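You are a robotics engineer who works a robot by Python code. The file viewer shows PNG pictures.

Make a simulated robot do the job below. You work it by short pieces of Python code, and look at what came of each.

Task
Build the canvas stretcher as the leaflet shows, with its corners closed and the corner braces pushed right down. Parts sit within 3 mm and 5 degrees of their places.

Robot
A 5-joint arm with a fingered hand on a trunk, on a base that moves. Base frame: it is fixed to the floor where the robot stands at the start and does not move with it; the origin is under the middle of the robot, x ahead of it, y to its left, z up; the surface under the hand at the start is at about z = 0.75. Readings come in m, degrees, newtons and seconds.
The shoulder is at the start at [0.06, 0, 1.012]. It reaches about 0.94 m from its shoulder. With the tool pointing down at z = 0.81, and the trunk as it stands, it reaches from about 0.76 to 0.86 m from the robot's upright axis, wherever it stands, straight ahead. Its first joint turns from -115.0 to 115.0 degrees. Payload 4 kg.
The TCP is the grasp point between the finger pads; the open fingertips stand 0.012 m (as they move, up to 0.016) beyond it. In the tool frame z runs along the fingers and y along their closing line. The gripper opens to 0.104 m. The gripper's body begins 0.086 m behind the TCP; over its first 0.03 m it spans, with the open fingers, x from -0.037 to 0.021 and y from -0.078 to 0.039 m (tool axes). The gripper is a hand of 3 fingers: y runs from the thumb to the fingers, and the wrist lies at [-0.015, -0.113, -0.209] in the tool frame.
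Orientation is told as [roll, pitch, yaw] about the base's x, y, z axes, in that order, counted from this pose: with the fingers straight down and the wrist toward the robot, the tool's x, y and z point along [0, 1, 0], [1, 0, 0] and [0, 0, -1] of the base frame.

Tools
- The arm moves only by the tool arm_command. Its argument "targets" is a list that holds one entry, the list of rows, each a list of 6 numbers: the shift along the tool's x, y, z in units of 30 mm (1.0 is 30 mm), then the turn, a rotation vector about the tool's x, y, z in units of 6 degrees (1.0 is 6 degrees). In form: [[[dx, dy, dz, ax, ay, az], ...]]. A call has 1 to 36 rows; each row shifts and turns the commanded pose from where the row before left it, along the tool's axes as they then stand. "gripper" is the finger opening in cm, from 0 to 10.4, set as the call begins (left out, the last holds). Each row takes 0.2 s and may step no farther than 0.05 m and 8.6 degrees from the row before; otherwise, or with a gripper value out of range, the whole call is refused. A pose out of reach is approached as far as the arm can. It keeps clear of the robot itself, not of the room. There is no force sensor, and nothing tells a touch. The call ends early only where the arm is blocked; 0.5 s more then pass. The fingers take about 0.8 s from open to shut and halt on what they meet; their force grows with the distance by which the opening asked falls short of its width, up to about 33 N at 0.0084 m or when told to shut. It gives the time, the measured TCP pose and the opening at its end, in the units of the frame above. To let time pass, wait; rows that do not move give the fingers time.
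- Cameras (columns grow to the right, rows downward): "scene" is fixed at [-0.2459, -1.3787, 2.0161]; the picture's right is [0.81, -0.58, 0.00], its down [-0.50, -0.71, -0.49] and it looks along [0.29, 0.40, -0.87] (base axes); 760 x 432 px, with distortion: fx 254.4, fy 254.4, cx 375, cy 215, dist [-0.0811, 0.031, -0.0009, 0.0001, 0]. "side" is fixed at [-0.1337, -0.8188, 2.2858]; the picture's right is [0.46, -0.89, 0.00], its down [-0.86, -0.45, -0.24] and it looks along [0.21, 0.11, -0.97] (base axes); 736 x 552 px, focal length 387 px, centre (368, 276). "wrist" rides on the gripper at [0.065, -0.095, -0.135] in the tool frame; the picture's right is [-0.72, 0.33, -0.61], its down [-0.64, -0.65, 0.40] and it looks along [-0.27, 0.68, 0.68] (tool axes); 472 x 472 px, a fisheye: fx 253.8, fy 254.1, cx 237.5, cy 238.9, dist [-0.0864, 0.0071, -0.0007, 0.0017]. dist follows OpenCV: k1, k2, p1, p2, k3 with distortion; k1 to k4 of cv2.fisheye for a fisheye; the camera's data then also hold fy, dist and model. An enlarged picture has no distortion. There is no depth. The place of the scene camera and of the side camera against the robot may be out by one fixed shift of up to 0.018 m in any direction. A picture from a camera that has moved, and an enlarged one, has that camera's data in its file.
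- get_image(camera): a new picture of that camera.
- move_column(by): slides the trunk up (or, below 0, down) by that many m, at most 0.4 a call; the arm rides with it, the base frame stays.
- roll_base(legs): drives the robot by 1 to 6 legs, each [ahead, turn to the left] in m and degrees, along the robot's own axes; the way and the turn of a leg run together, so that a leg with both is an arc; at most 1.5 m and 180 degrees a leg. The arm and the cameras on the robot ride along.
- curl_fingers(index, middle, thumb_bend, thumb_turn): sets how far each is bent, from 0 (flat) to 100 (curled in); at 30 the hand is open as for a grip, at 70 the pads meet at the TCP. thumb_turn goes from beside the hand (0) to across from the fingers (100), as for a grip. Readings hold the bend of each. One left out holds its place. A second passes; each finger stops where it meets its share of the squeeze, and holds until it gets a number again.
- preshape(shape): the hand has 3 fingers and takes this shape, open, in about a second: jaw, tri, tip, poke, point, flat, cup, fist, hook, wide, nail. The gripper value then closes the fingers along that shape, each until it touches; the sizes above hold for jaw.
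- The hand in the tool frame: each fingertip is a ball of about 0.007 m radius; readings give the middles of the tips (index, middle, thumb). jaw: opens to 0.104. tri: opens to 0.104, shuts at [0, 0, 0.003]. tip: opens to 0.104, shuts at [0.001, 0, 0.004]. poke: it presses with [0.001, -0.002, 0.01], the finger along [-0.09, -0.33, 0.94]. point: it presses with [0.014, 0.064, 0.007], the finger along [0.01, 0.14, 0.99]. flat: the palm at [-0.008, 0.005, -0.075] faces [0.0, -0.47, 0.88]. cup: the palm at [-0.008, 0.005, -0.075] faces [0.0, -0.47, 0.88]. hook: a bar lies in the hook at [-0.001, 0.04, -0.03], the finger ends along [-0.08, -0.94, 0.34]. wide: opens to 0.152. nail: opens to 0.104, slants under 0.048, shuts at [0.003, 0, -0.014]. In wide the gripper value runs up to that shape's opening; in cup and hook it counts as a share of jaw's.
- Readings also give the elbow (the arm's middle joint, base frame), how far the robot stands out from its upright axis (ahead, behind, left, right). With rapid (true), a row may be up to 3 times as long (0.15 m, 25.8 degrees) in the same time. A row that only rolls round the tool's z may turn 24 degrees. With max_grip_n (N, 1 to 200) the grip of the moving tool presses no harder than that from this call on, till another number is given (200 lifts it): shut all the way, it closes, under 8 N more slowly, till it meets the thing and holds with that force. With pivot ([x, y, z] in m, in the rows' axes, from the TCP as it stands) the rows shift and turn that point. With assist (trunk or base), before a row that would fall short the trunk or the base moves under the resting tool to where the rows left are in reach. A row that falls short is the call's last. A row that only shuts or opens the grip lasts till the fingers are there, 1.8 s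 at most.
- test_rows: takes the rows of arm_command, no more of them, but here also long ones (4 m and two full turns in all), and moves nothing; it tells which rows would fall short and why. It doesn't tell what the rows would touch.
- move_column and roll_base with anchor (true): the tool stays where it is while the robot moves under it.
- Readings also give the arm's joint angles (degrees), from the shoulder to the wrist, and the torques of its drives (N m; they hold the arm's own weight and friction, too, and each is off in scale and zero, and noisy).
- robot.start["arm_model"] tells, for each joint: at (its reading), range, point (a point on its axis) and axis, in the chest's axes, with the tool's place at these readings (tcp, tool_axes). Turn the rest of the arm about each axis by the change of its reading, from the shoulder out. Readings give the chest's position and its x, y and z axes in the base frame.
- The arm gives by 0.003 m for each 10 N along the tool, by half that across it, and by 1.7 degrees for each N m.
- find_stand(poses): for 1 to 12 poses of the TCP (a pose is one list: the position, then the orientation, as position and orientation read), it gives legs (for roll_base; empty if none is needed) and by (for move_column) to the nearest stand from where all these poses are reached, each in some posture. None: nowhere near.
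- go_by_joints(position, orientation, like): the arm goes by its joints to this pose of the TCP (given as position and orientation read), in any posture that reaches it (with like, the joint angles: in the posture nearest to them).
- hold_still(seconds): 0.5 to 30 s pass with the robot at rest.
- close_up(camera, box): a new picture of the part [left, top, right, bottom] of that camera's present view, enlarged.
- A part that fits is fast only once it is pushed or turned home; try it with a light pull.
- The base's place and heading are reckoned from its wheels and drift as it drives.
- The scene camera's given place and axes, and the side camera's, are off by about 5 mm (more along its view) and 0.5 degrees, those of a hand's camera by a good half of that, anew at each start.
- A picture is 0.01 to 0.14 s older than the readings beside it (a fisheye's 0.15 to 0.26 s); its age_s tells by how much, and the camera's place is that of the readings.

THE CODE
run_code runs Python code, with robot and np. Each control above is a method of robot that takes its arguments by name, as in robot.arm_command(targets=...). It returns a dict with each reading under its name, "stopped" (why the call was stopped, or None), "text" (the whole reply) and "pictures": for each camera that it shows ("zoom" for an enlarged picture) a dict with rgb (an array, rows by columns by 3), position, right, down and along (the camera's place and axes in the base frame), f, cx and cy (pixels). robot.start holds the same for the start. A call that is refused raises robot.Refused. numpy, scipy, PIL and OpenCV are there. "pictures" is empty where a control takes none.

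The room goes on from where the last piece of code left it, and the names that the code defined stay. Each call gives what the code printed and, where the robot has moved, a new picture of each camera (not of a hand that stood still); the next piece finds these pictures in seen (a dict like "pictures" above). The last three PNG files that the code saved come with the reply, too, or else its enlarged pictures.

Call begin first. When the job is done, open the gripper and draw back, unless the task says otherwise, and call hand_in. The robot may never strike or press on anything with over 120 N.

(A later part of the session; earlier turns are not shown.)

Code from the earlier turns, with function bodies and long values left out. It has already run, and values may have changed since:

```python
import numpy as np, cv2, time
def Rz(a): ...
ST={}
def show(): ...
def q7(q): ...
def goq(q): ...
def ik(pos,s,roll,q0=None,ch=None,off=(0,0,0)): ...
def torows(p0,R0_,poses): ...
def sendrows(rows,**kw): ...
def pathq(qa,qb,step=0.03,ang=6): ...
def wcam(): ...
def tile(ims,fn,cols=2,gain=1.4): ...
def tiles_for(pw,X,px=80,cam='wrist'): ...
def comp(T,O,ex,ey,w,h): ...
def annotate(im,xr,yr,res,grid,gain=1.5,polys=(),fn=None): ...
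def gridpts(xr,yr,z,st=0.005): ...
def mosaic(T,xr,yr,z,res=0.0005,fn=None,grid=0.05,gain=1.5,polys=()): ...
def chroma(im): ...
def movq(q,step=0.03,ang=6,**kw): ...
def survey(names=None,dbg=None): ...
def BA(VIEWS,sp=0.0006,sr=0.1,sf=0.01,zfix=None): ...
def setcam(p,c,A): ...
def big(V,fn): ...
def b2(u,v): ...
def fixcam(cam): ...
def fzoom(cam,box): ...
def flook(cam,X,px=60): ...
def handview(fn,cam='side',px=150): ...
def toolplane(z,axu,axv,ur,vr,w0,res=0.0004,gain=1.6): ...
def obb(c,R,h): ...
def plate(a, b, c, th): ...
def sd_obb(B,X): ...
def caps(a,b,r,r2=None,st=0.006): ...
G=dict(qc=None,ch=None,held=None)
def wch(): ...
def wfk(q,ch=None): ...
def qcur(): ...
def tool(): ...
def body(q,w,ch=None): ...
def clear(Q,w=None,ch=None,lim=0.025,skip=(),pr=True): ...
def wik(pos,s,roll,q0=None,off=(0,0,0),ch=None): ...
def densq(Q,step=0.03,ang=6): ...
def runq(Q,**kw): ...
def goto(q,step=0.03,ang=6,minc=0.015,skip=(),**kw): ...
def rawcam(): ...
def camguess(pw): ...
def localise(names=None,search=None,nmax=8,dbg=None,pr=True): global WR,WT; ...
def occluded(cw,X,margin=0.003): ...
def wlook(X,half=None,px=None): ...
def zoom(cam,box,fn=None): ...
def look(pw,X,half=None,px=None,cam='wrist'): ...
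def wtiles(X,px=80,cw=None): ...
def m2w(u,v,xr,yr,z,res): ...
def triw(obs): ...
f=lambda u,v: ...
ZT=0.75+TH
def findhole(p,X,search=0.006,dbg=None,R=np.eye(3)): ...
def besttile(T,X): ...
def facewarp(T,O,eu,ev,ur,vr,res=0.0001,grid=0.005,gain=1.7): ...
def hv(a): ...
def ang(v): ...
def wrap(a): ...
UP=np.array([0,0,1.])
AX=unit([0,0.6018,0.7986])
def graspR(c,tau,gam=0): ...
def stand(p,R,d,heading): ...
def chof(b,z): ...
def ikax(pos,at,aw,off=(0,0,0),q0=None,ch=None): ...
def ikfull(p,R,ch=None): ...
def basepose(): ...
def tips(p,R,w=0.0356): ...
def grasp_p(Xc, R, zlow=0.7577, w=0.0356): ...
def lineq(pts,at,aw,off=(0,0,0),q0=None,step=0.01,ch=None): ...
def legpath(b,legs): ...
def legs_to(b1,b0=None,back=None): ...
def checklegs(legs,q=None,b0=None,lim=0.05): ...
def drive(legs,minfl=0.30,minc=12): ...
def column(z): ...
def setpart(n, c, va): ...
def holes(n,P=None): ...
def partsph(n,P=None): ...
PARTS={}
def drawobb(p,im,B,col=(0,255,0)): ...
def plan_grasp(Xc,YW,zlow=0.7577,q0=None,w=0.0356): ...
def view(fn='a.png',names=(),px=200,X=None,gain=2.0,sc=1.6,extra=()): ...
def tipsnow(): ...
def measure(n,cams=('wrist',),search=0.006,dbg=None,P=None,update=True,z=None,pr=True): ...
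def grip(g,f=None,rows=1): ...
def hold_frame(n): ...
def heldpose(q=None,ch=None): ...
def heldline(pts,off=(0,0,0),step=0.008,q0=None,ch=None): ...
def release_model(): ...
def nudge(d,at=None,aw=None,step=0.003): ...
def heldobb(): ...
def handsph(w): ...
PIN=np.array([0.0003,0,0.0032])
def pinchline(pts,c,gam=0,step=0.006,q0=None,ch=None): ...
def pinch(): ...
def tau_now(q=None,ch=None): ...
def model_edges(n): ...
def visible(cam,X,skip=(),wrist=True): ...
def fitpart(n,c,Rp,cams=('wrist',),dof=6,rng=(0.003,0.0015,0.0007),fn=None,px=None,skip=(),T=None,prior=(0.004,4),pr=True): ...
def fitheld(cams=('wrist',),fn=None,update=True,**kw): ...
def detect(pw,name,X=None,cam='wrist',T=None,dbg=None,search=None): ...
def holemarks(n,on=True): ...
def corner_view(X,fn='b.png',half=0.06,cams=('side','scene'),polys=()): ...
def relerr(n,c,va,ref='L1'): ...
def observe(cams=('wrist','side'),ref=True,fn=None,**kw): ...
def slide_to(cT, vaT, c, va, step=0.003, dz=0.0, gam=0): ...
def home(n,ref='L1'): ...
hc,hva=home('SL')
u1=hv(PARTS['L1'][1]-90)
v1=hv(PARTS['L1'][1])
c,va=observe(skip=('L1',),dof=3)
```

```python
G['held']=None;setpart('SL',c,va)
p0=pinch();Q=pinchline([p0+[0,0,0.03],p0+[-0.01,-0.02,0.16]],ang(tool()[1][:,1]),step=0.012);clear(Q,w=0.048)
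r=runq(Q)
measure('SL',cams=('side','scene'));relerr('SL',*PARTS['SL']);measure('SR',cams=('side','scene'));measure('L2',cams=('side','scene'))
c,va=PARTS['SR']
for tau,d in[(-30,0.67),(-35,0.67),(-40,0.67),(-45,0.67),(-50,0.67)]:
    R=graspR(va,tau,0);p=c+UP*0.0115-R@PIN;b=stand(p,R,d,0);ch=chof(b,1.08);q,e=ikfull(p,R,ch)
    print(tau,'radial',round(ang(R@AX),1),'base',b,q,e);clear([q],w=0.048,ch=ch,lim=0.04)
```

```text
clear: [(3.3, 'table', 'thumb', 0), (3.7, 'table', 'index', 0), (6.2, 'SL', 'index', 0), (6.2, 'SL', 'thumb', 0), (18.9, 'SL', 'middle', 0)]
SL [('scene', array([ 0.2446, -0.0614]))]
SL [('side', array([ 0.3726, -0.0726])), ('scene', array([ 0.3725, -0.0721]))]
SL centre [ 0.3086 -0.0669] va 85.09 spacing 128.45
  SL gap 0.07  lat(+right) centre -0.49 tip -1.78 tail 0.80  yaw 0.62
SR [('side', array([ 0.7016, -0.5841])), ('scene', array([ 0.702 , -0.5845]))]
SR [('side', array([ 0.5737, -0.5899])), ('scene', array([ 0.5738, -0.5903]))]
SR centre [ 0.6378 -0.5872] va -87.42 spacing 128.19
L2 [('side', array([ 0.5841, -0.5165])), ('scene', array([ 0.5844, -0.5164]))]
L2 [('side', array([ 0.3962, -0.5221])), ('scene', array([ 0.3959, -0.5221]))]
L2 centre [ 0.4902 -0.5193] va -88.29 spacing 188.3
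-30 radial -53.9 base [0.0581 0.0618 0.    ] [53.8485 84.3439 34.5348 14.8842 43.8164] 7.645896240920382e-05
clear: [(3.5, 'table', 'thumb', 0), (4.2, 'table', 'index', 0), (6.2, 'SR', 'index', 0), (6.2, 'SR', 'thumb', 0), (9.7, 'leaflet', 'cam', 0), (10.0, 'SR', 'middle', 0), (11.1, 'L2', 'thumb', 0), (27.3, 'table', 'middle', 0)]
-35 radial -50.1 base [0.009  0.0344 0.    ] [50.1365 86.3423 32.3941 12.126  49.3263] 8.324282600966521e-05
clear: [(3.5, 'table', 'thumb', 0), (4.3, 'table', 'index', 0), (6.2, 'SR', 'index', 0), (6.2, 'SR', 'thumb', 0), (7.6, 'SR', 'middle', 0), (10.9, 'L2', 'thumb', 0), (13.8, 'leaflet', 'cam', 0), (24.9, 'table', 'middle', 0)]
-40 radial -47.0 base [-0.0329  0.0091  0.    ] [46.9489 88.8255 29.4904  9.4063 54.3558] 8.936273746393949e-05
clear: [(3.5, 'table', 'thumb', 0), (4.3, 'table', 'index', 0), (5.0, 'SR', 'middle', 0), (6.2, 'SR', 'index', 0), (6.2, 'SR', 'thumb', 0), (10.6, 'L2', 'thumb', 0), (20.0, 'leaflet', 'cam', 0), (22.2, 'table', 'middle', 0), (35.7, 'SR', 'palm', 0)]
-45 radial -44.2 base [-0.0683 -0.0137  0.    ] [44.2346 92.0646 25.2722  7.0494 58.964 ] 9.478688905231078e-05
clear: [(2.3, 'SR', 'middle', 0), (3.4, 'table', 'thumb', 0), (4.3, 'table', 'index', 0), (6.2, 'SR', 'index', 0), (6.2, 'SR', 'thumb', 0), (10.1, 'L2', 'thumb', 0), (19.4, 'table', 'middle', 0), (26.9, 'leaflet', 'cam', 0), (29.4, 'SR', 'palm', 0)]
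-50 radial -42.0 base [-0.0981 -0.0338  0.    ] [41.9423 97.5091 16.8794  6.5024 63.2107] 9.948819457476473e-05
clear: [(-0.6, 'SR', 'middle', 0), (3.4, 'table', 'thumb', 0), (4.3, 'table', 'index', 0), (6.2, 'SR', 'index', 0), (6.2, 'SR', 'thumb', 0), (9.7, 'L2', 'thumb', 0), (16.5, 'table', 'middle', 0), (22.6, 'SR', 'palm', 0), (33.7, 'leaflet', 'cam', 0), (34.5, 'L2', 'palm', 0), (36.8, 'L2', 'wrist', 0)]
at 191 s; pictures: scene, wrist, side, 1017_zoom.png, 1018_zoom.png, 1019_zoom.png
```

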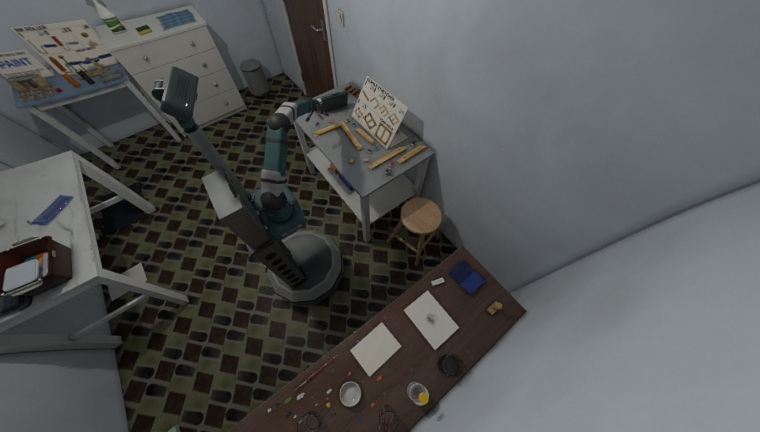

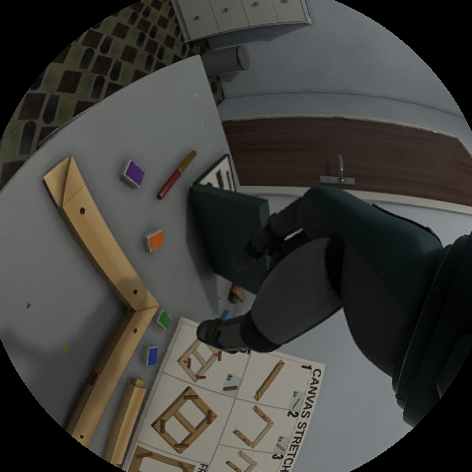

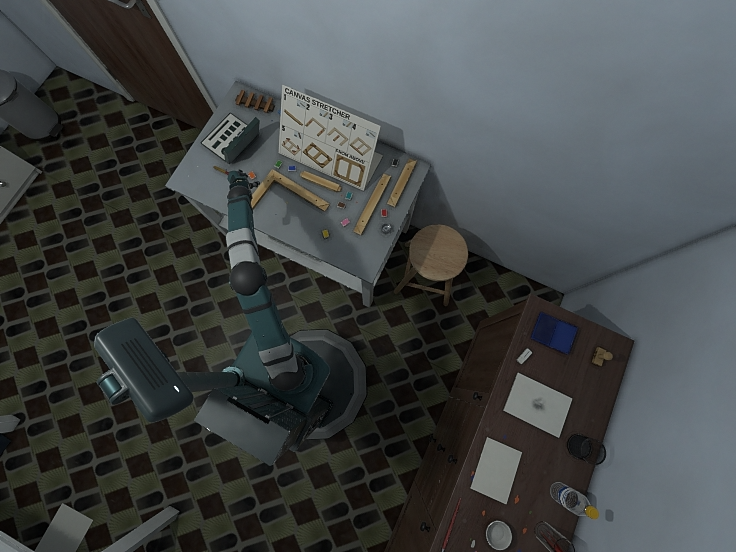

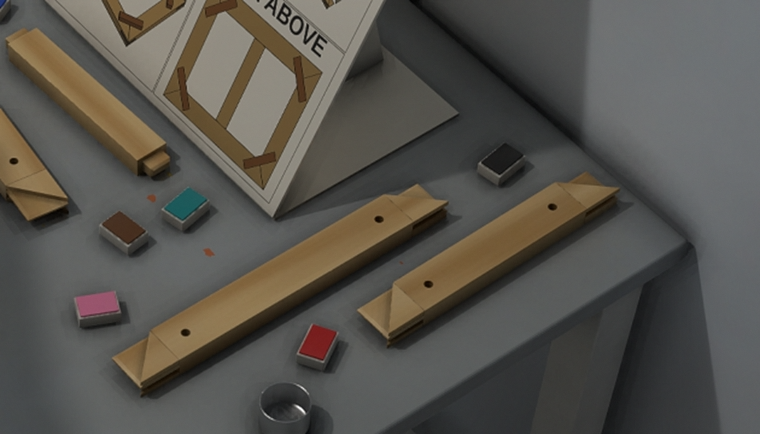

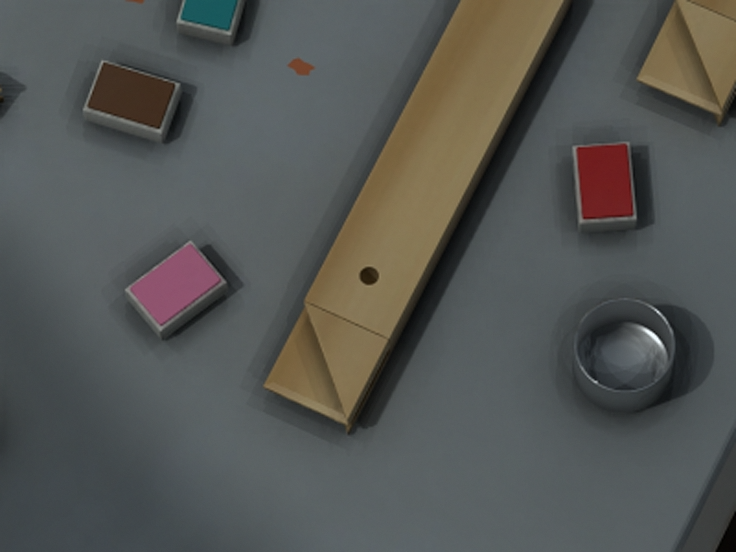

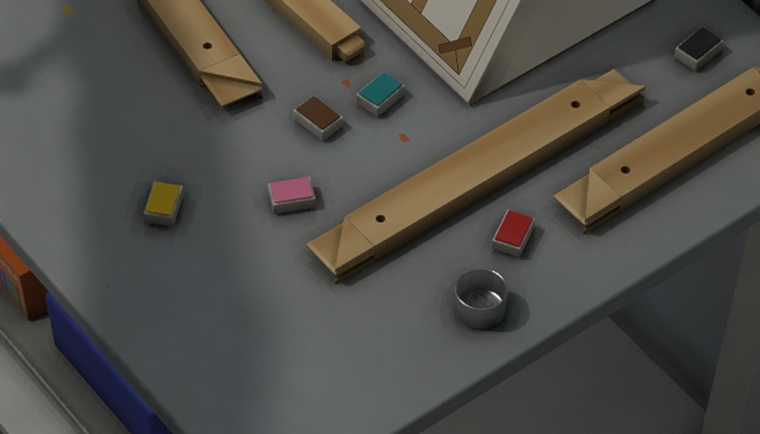

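```python
holemarks('SL');holemarks('L2')
column(1.09)
def travel(q1=0,roll=0,r=0.45,z=1.03,s=150,**kw):
    c,C=wch();pos=c+C@np.array([0.06+r*np.cos(np.radians(q1)),-r*np.sin(np.radians(q1)),0]);pos[2]=z
    q,ok=wik(pos,s,roll);assert ok,q
    return goto(q,**kw)
travel(q1=40,roll=20,r=0.48,z=1.0,s=140,step=0.035,ang=7)
R=graspR(PARTS['SR'][1],-38,0);p=PARTS['SR'][0]+UP*0.0115-R@PIN;b=stand(p,R,0.67,0);print(b)
b1=b-[0.15,0,0]
legs=legs_to(b1)+[[0.15,0]];print(legs);checklegs(legs)
```

```text
[-0.0169  0.0189  0.    ]
[[0.0, 76.36527727832964], [0.6312491680439469, 0.0], [0.0, -76.003099907347], [0.15, 0]]
end [-0.0169  0.0189  0.    ] floor {'legL': 0.312, 'under': 0.301} arm []
at 200 s; pictures: scene, wrist, side
```

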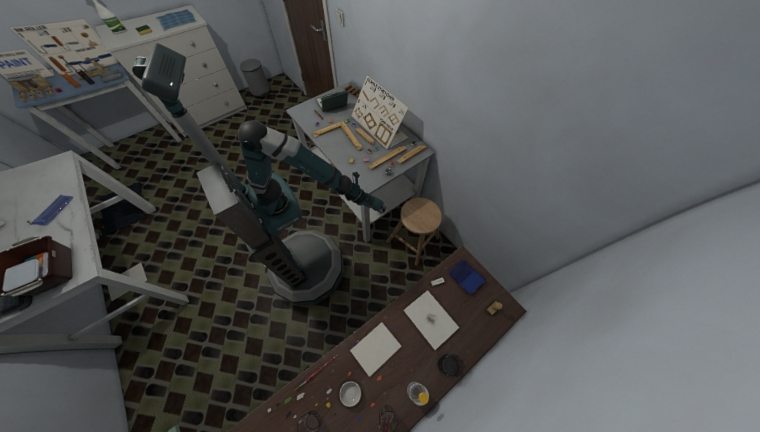

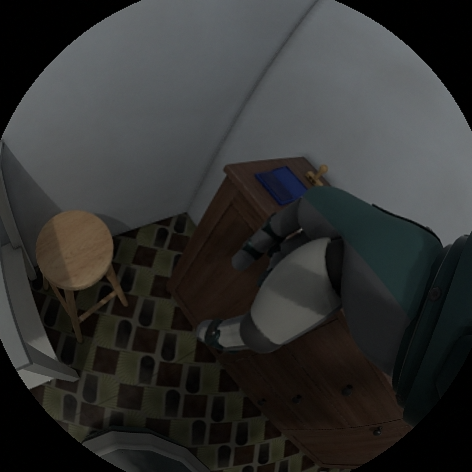

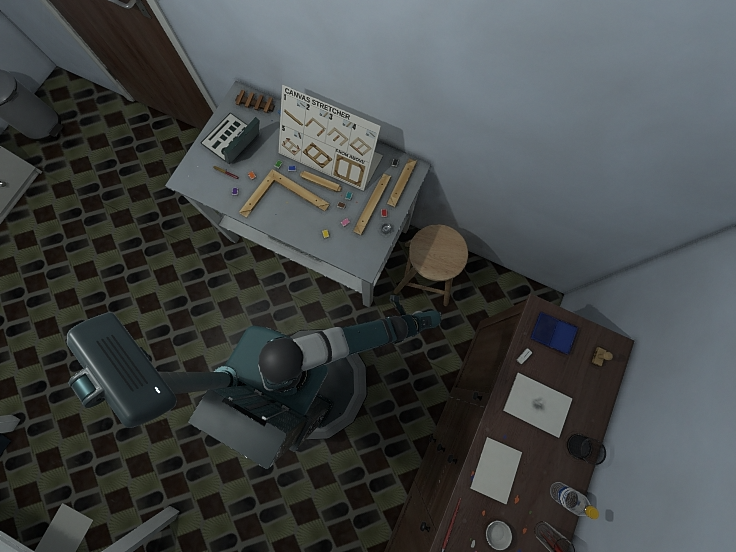

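```python
r=drive(legs[:3]);localise(search=0.025);print(basepose());view(px=400);
```

```text
end [-0.1669  0.0189  0.    ] floor {'legL': 0.418} arm []
base [-0.1535  0.0121  0.3655]
loc shift mm [-9.6  0.7  0. ] deg [-0.01  0.01 -0.63] {'blue': 0.01, 'brown': 0.03, 'pink': 0.02, 'so1': 0.02, 'teal': 0.02, 'so2': 0.02, 'hL21': 0.04, 'red': 0.05}
tool [ 0.2686 -0.2955  1.    ] [ 12.87  -1.47 -59.31] model tilt err [-0.08 -0.03 -0.  ]
[-0.16    0.016  -0.1948]
at 210 s; pictures: scene, wrist, side, a.png
```

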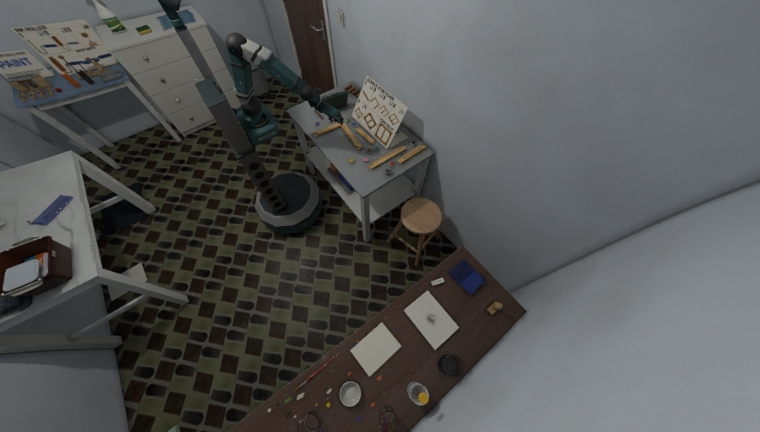

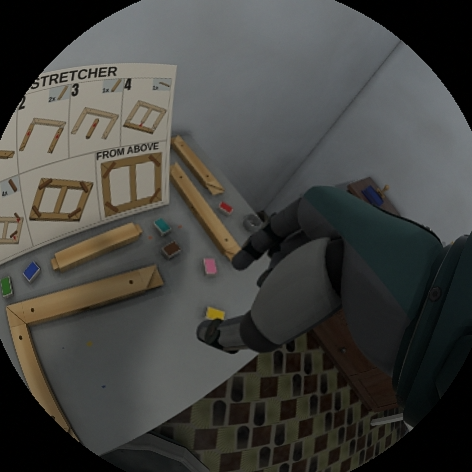

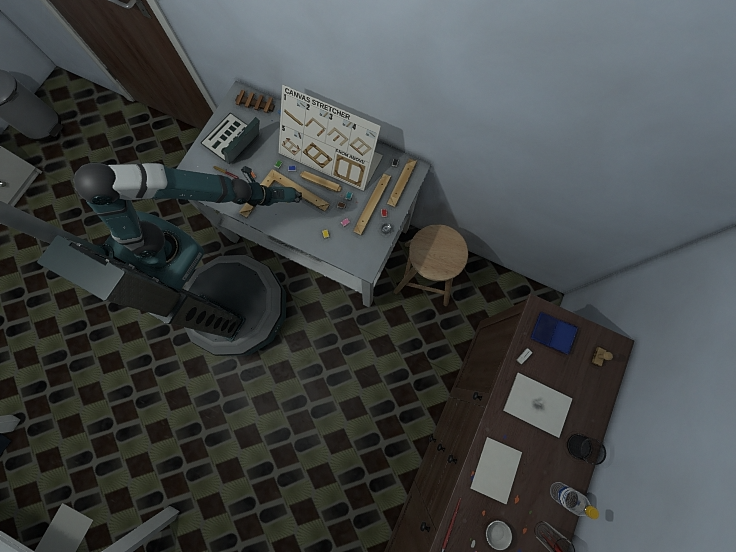

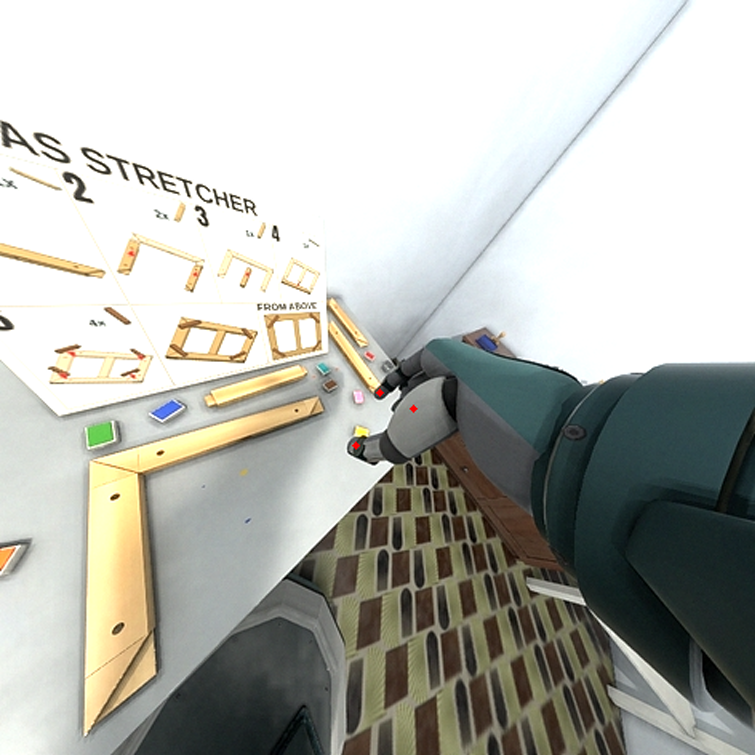

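```python
T=wtiles(gridpts([0.45,0.51],[-0.38,-0.17],ZT),px=70)
a=np.array(mosaic(T,[0.44,0.52],[-0.39,-0.16],ZT,res=0.0002,grid=0.01,gain=1.7));b_=np.array(mosaic([flook('side',[0.48,-0.275,ZT],75)],[0.44,0.52],[-0.39,-0.16],ZT,res=0.0002,grid=0.01,gain=1.7))
tile([a,b_],'a.png',cols=1,gain=1)
r=drive([[0.14,0]]);localise(search=0.012)
c,va=PARTS['SR'];g=c+UP*0.0115
R=graspR(va,-38,0);pre=g+[-0.07,-0.005,0.07]
qp,ok=ikax(pre,[0,1,0],R[:,1],off=PIN,q0=np.array([48,70,50,5,52.]));print(qp,ok,tau_now(qp))
Q1=densq([qcur(),qp],step=0.018,ang=4);clear(Q1,w=0.048,lim=0.06)
Q2=pinchline([g+[-0.025,0,0.025],g+UP*0.001],va,q0=qp);clear(Q2,w=0.048);print(Q2[-1],tau_now(Q2[-1]))
```

```text
end [-0.02    0.0155 -0.1948] floor {'legL': 0.316, 'under': 0.304} arm []
base [-0.0208  0.0158 -0.1903]
loc shift mm [ 0.7 -0.4 -1. ] deg [-0.03 -0.05 -0.04] {'blue': 0.03, 'teal': 0.03, 'yellow': 0.04, 'so2': 0.01, 'hL20': 0.07}
tool [ 0.4088 -0.2965  1.0001] [ 12.85  -1.46 -59.38] model tilt err [-0.01  0.04  0.06]
[51.5545 67.9966 58.2213  5.9624 46.9405] True -32.76546841286643
clear: [(57.0, 'SR', 'thumb', 25), (58.3, 'SR', 'index', 25)]
clear: [(4.5, 'table', 'thumb', 17), (5.3, 'table', 'index', 17), (6.0, 'SR', 'index', 16), (6.2, 'SR', 'thumb', 17), (6.8, 'SR', 'middle', 17), (11.1, 'L2', 'thumb', 17), (18.3, 'leaflet', 'cam', 17), (24.0, 'table', 'middle', 17)]
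[47.7061 88.7467 30.2927  9.6603 52.8679] -38.46127744629469
at 212 s; pictures: scene, wrist, side, a.png
```

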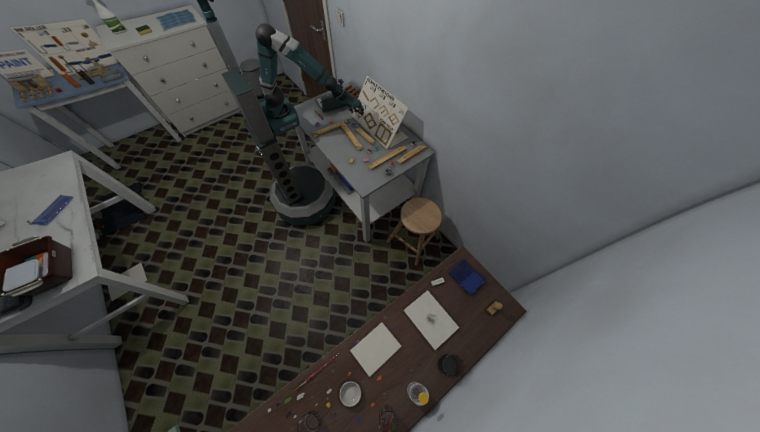

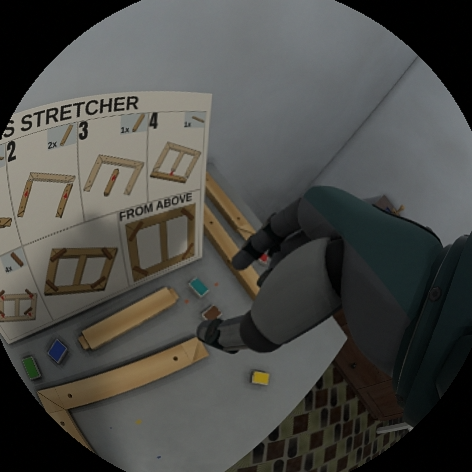

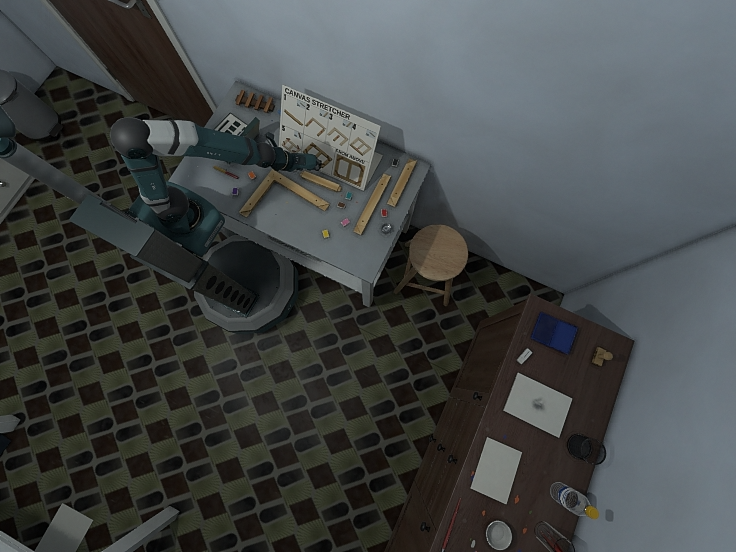

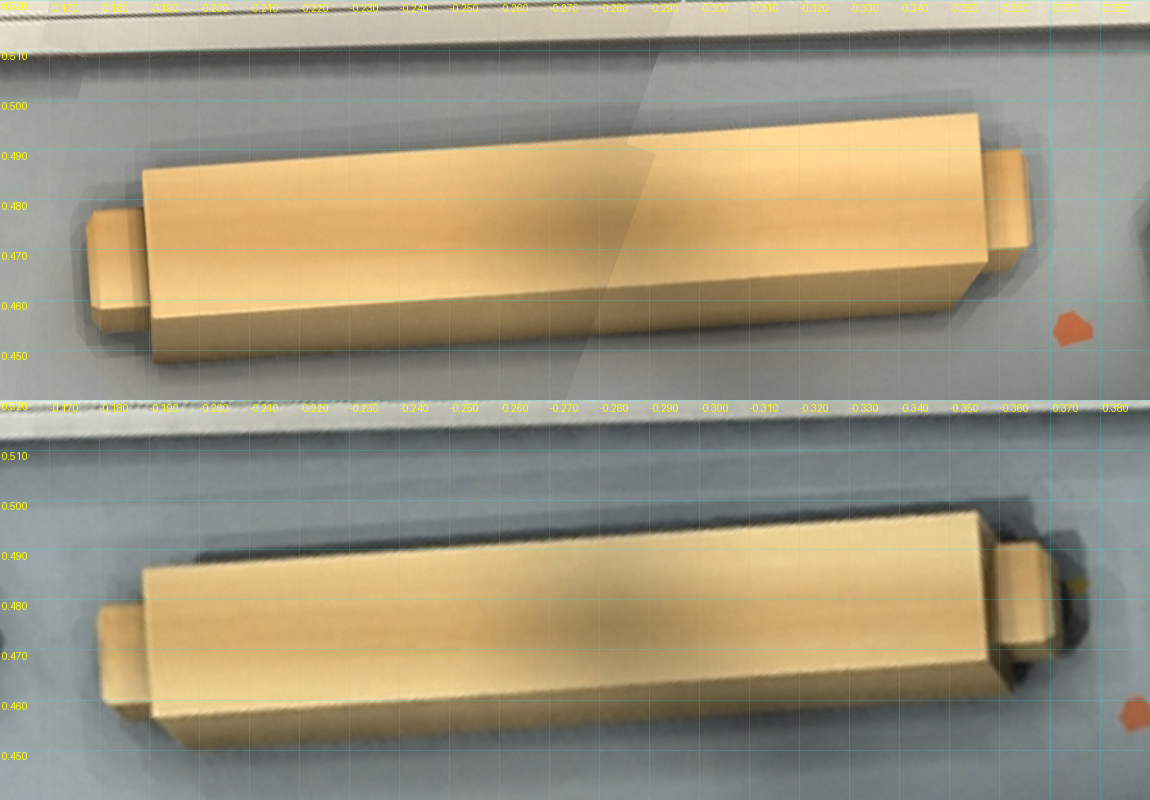

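```python
CH,CW=0.08365,0.0296
setpart('CB',[0.477,-0.2729],3.95)
r=runq(Q1);localise();measure('SR',cams=('wrist','scene'),search=0.01);measure('L2',cams=('wrist','scene'),update=False);view(px=260,names=['SR','L2','leaflet']);print(pinch(),pre)
```

```text
loc shift mm [ 1.   0.9 -1.2] deg [-0.05 -0.04  0.08] {'hL20': 0.02, 'red': 0.05, 'hL21': 0.04}
tool [ 0.566  -0.5925  0.8334] [ 32.88  -0.14 -87.38] model tilt err [-0.14 -0.11  0.03]
SR [('wrist', array([ 0.702 , -0.5842])), ('scene', array([ 0.7022, -0.5846]))]
SR [('scene', array([ 0.574 , -0.5902]))]
SR centre [ 0.638  -0.5873] va -87.4 spacing 128.19
L2 [('wrist', array([ 0.5842, -0.5165]))]
L2 [('wrist', array([ 0.3961, -0.5221])), ('scene', array([ 0.396 , -0.5221]))]
L2 centre [ 0.4901 -0.5193] va -88.3 spacing 188.24
[ 0.568  -0.5924  0.8308] [ 0.5678 -0.5922  0.8315]
at 218 s; pictures: scene, wrist, side, a.png
```

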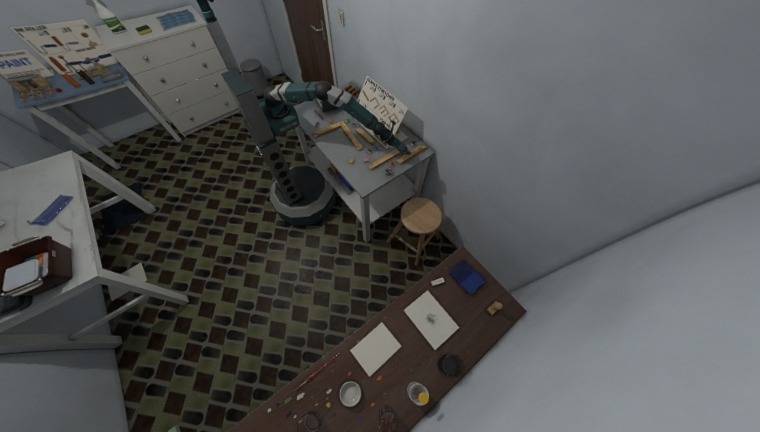

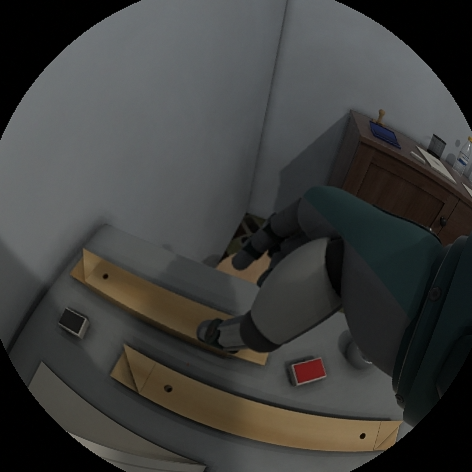

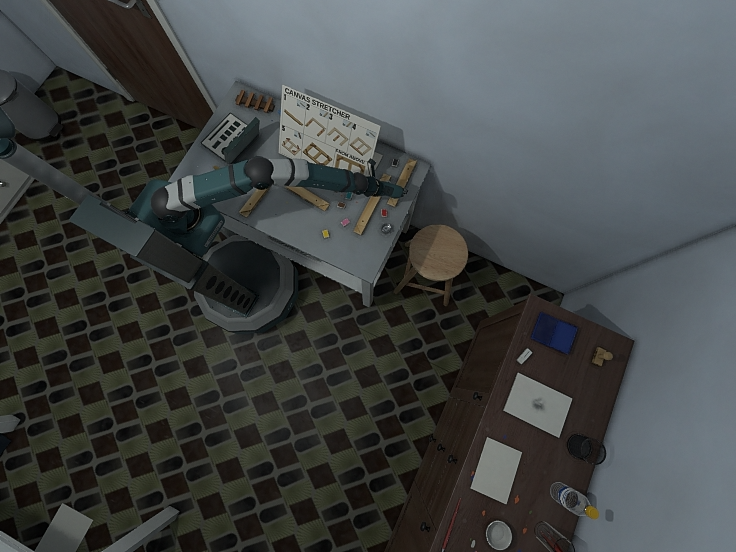

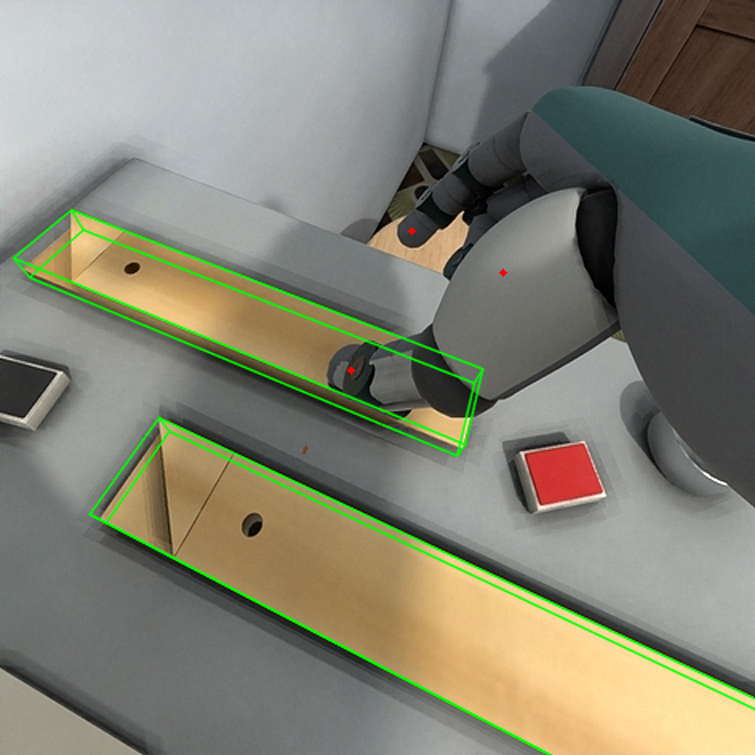

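```python
holemarks('SR')
c,va=PARTS['SR'];g=c+UP*0.0115
Q2=pinchline([g+[-0.025,-0.001,0.025],g+UP*0.0005],va);L=clear(Q2,w=0.048,lim=0.04);assert L[0][0]>2
r=runq(Q2);holemarks('SR',False);localise();print(pinch(),g);print(tipsnow())
c,Rp,T=fitpart('SR',c,Rz(va-90),('wrist',),dof=3);view(px=220,names=['SR','L2']);
```

```text
clear: [(4.0, 'table', 'thumb', 17), (4.8, 'table', 'index', 17), (6.2, 'SR', 'index', 16), (6.2, 'SR', 'thumb', 17), (6.3, 'SR', 'middle', 17), (11.0, 'L2', 'thumb', 17), (18.1, 'leaflet', 'cam', 17), (23.5, 'table', 'middle', 17), (38.0, 'SR', 'palm', 17)]
LOCALISE: too few ['hL20']
loc shift mm [ 1.  -0.2 -0. ] deg [-0. -0.  0.] {'hL20': 0.0}
tool [ 0.6358 -0.5859  0.7644] [ 38.41  -0.1  -87.29] model tilt err [-0.11  0.1   0.14]
[ 0.638  -0.5858  0.7621] [ 0.638  -0.5873  0.7615]
[[ 0.6402 -0.6174  0.7617]
 [ 0.5992 -0.5839  0.7966]
 [ 0.6372 -0.5526  0.7615]]
fit SR [ 0.638  -0.5869  0.75  ] va -87.38 pitch(u down) 0.00 roll(v up) 0.00 n 134 inl 0.93
at 222 s; pictures: scene, wrist, side, a.png
```

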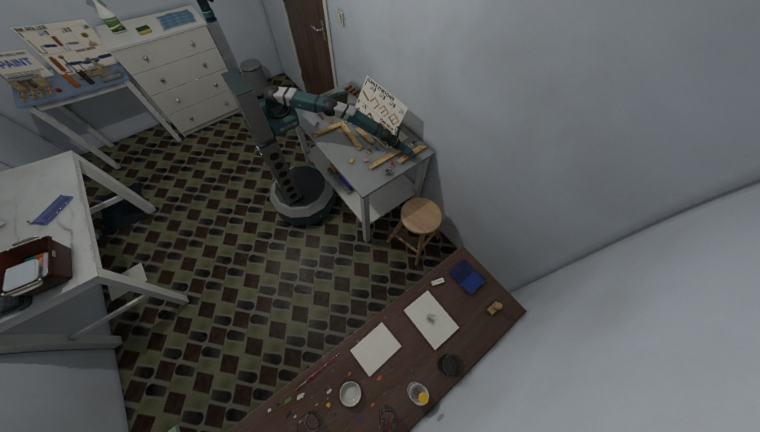

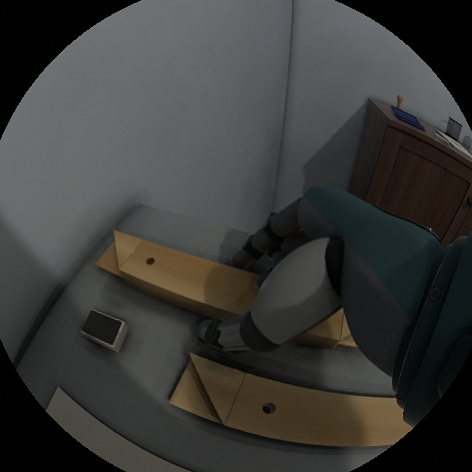

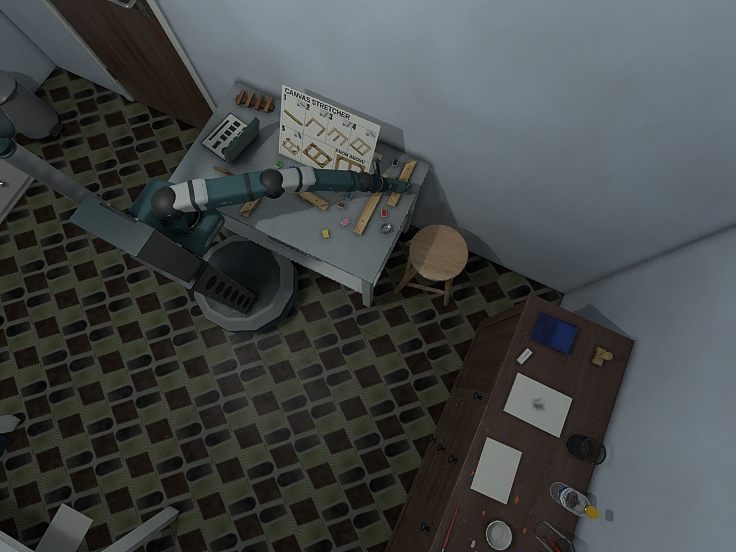

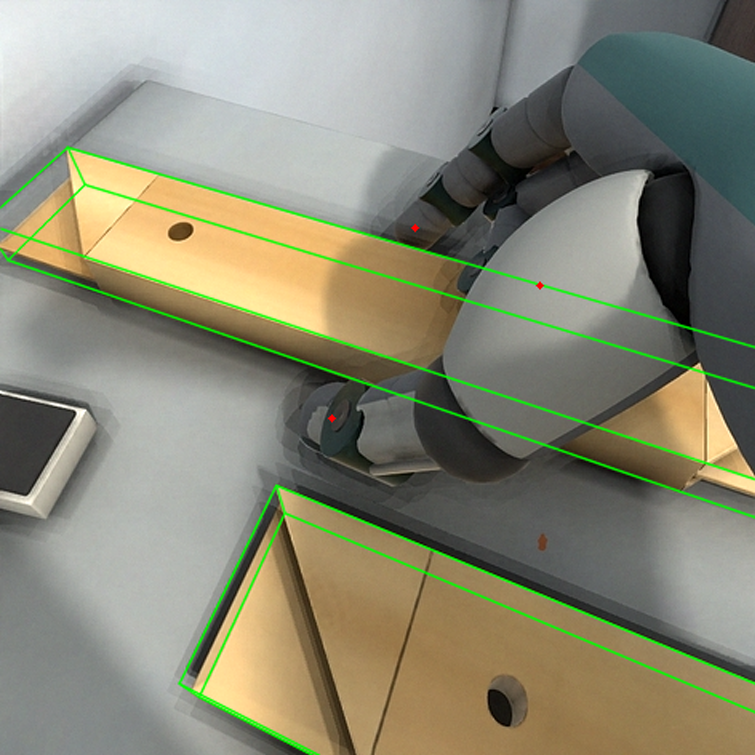

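```python
nudge([0,-0.001,0])
grip(0,11);localise(pr=False);hold_frame('SR');c,Rp=fitheld()
G['hR']=tool()[1].T@Rz(ang(Rp[:,1])-90)
c,Rp=heldpose();Q=heldline([c+[-0.004,0,0.015]],step=0.004);clear(Q);r=runq(Q);localise(pr=False);c,Rp=fitheld(rng=(0.006,0.003,0.0015,0.0007));view(px=220,extra=[heldobb()]);
```

```text
grip 0.0318 [[0.0001, 0.0227, 0.0048], [-0.0083, -0.004, -0.053], [-0.0001, -0.0238, 0.0027]] [58.0, 97.0, 58.0, 100.0]
LOCALISE: too few ['hL20']
fit SR [ 0.6374 -0.5867  0.7509] va -86.70 pitch(u down) 0.00 roll(v up) 0.63 n 131 inl 0.98
clear: [(0.6, 'table', 'held', 0), (3.3, 'table', 'thumb', 0), (4.1, 'table', 'index', 0), (17.0, 'leaflet', 'cam', 0), (17.7, 'L2', 'thumb', 0), (20.3, 'red', 'held', 4), (22.9, 'table', 'middle', 0)]
LOCALISE: too few ['hL20']
fit SR [ 0.6327 -0.5872  0.7667] va -86.91 pitch(u down) 0.13 roll(v up) 0.36 n 131 inl 1.00
at 227 s; pictures: scene, wrist, side, a.png
```

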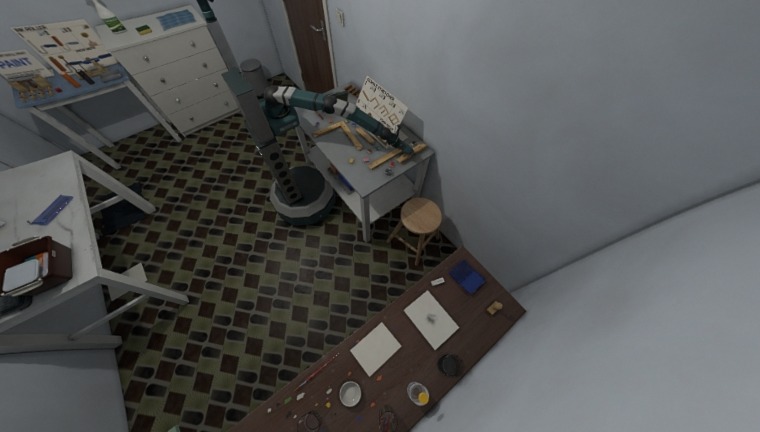

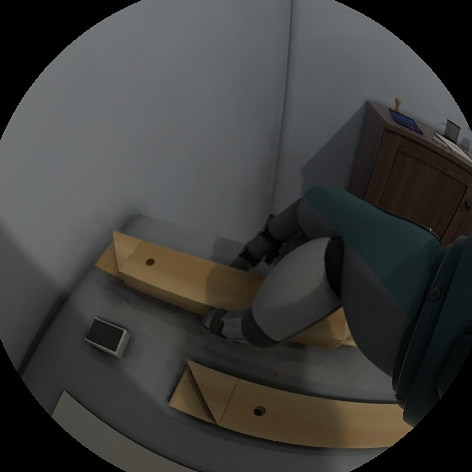

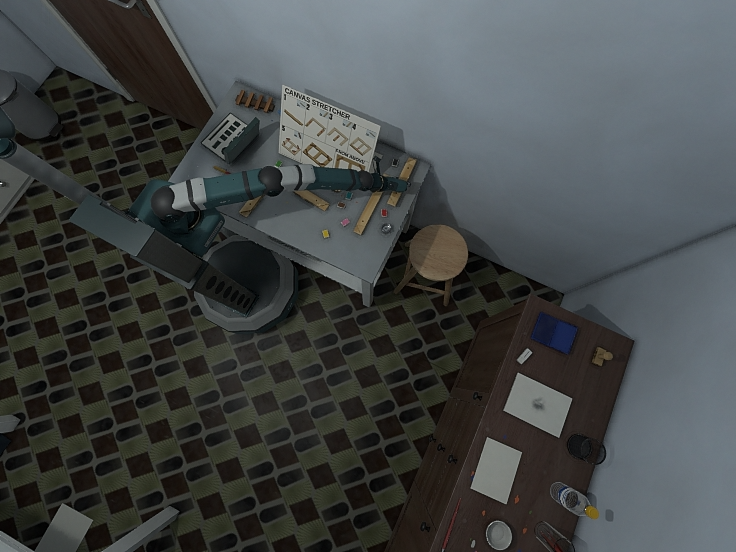

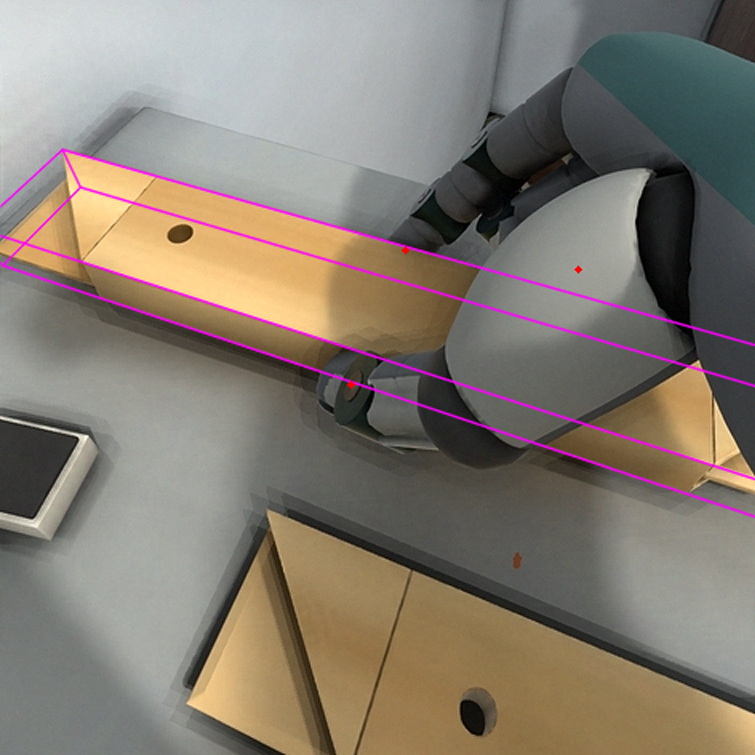

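```python
G['hR']=tool()[1].T@Rz(ang(heldpose()[1][:,1])-90)
c,Rp=heldpose()
Q=heldline([c+[-0.03,0,0.05],np.array([0.48,-0.55,0.87]),np.array([0.40,-0.47,0.88])],step=0.016);L=clear(Q[1:],lim=0.04);assert L[0][0]>10
r=runq(Q);localise(pr=False);c,Rp=fitheld(rng=(0.006,0.003,0.0015,0.0007));view(px=220,extra=[heldobb()]);
def stand_held(cT,vaT,d,heading):
    R=Rz(vaT-90)@G['hR'].T;p=cT-R@G['hp'];return stand(p,R,d,heading),p,R
G['hR']=tool()[1].T@Rz(ang(heldpose()[1][:,1])-90)
hc,hva=home('SR');v1=hv(PARTS['L1'][1]);u1=hv(PARTS['L1'][1]-90)
b,p,R=stand_held(hc-v1*0.015,hva,0.55,-90);print(hc,hva,b)
b0=basepose();legs=[[b[0]-b0[0],0],[0,-90-b0[2]],[-(b[1]-b0[1]),0]];checklegs(legs)
q,e=ikfull(p,R,chof(b,1.09));print(q,e);clear([q],ch=chof(b,1.09),lim=0.04)
```

```text
clear: [(20.6, 'red', 'held', 0), (28.8, 'table', 'held', 0), (29.4, 'L2', 'thumb', 0), (31.3, 'table', 'thumb', 0), (32.0, 'table', 'index', 0), (34.8, 'leaflet', 'cam', 0), (37.4, 'L2', 'held', 0)]
fit SR [ 0.4006 -0.4691  0.8799] va -96.81 pitch(u down) 0.27 roll(v up) -0.09 n 133 inl 1.00
[ 0.2832 -0.3302  0.75  ] -95.52330362525714 [ -0.1744   0.3105 -90.    ]
end [ -0.1744   0.3105 -90.    ] floor {'legL': 0.317, 'under': 0.304} arm []
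[-34.3835  66.0338  80.9216 -18.2338  52.8426] 0.00010722543159852567
clear: [(-2.1, 'L1', 'held', 0), (-0.9, 'table', 'held', 0), (2.0, 'table', 'thumb', 0), (2.8, 'table', 'index', 0), (21.6, 'table', 'middle', 0), (29.7, 'yellow', 'index', 0), (37.8, 'brown', 'held', 0), (39.1, 'yellow', 'held', 0)]
at 232 s; pictures: scene, wrist, side, a.png
```

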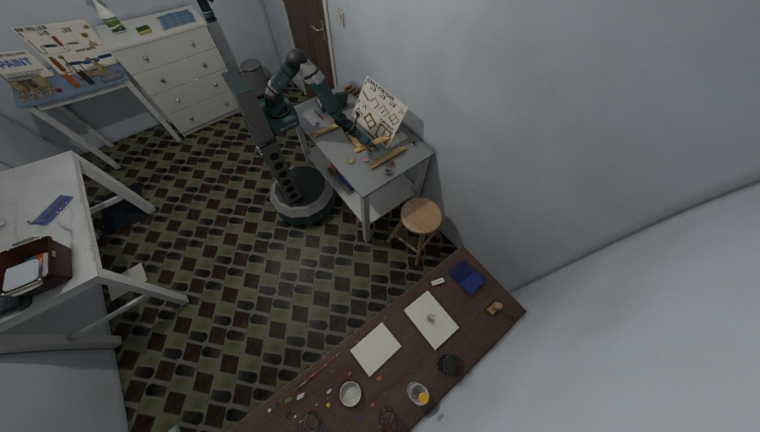

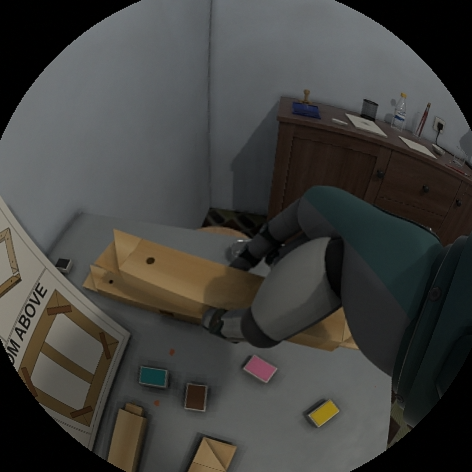

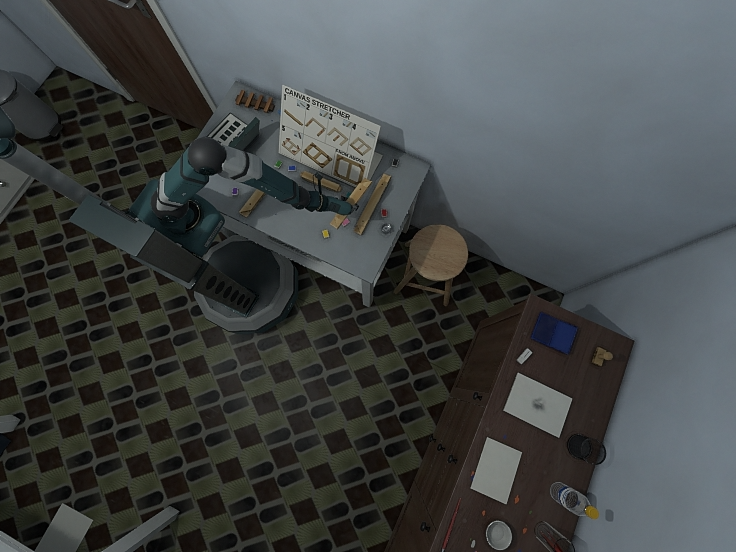

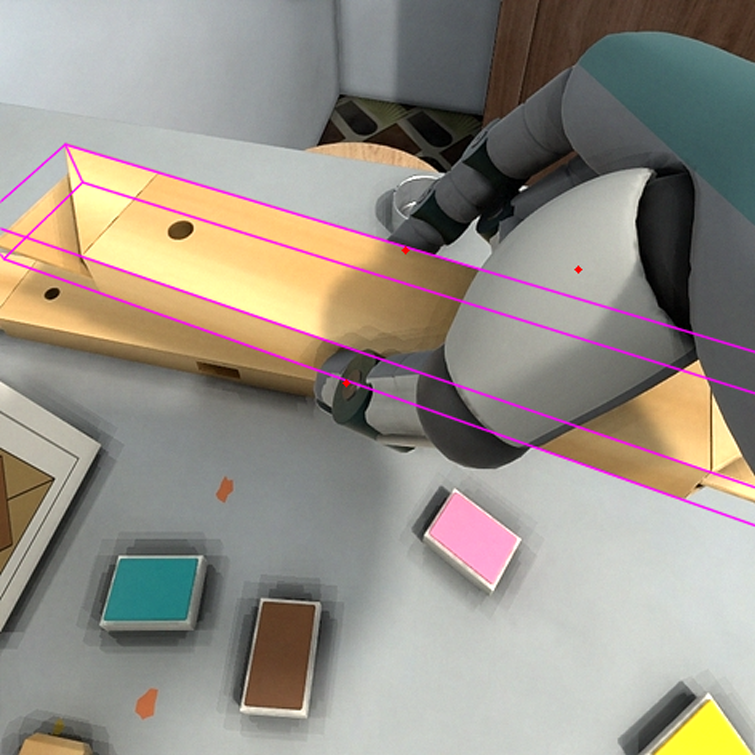

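```python
r=drive(legs)
c,Rp=heldpose();print(c)
G['hR']=G['hR']
tgt=hc-v1*0.05
Q=heldline([np.array([-0.1,-0.3,0.88]),tgt+UP*0.10],step=0.025);L=clear(Q,lim=0.05);print(len(Q),Q[-1],ang(heldpose(Q[-1])[1][:,1]))
r=runq(Q);localise(search=0.025);c,Rp=fitheld(('wrist',),rng=(0.006,0.003,0.0015,0.0007));print(basepose());view(px=300,extra=[heldobb()],names=['L1']);
```

```text
end [ -0.1744   0.3105 -90.    ] floor {'legL': 0.317, 'under': 0.304} arm []
base [ -0.1829   0.307  -88.4008]
[-0.6531 -0.1285  0.8789]
clear: []
39 [-31.2165  50.015   92.8609 -14.185   52.8038] -97.06209925826657
loc shift mm [-4.  -7.  -0.3] deg [ 0.   -0.   -1.43] {'teal': 0.01, 'red': 0.02, 'hL20': 0.03}
tool [ 0.2263 -0.3323  0.865 ] [ 38.49  -0.14 -98.14] model tilt err [-0.11 -0.04 -0.01]
fit SR [ 0.2275 -0.3324  0.8523] va -98.07 pitch(u down) 0.68 roll(v up) 0.52 n 132 inl 0.99
[ -0.173    0.3109 -89.8426]
at 248 s; pictures: scene, wrist, side, a.png
```

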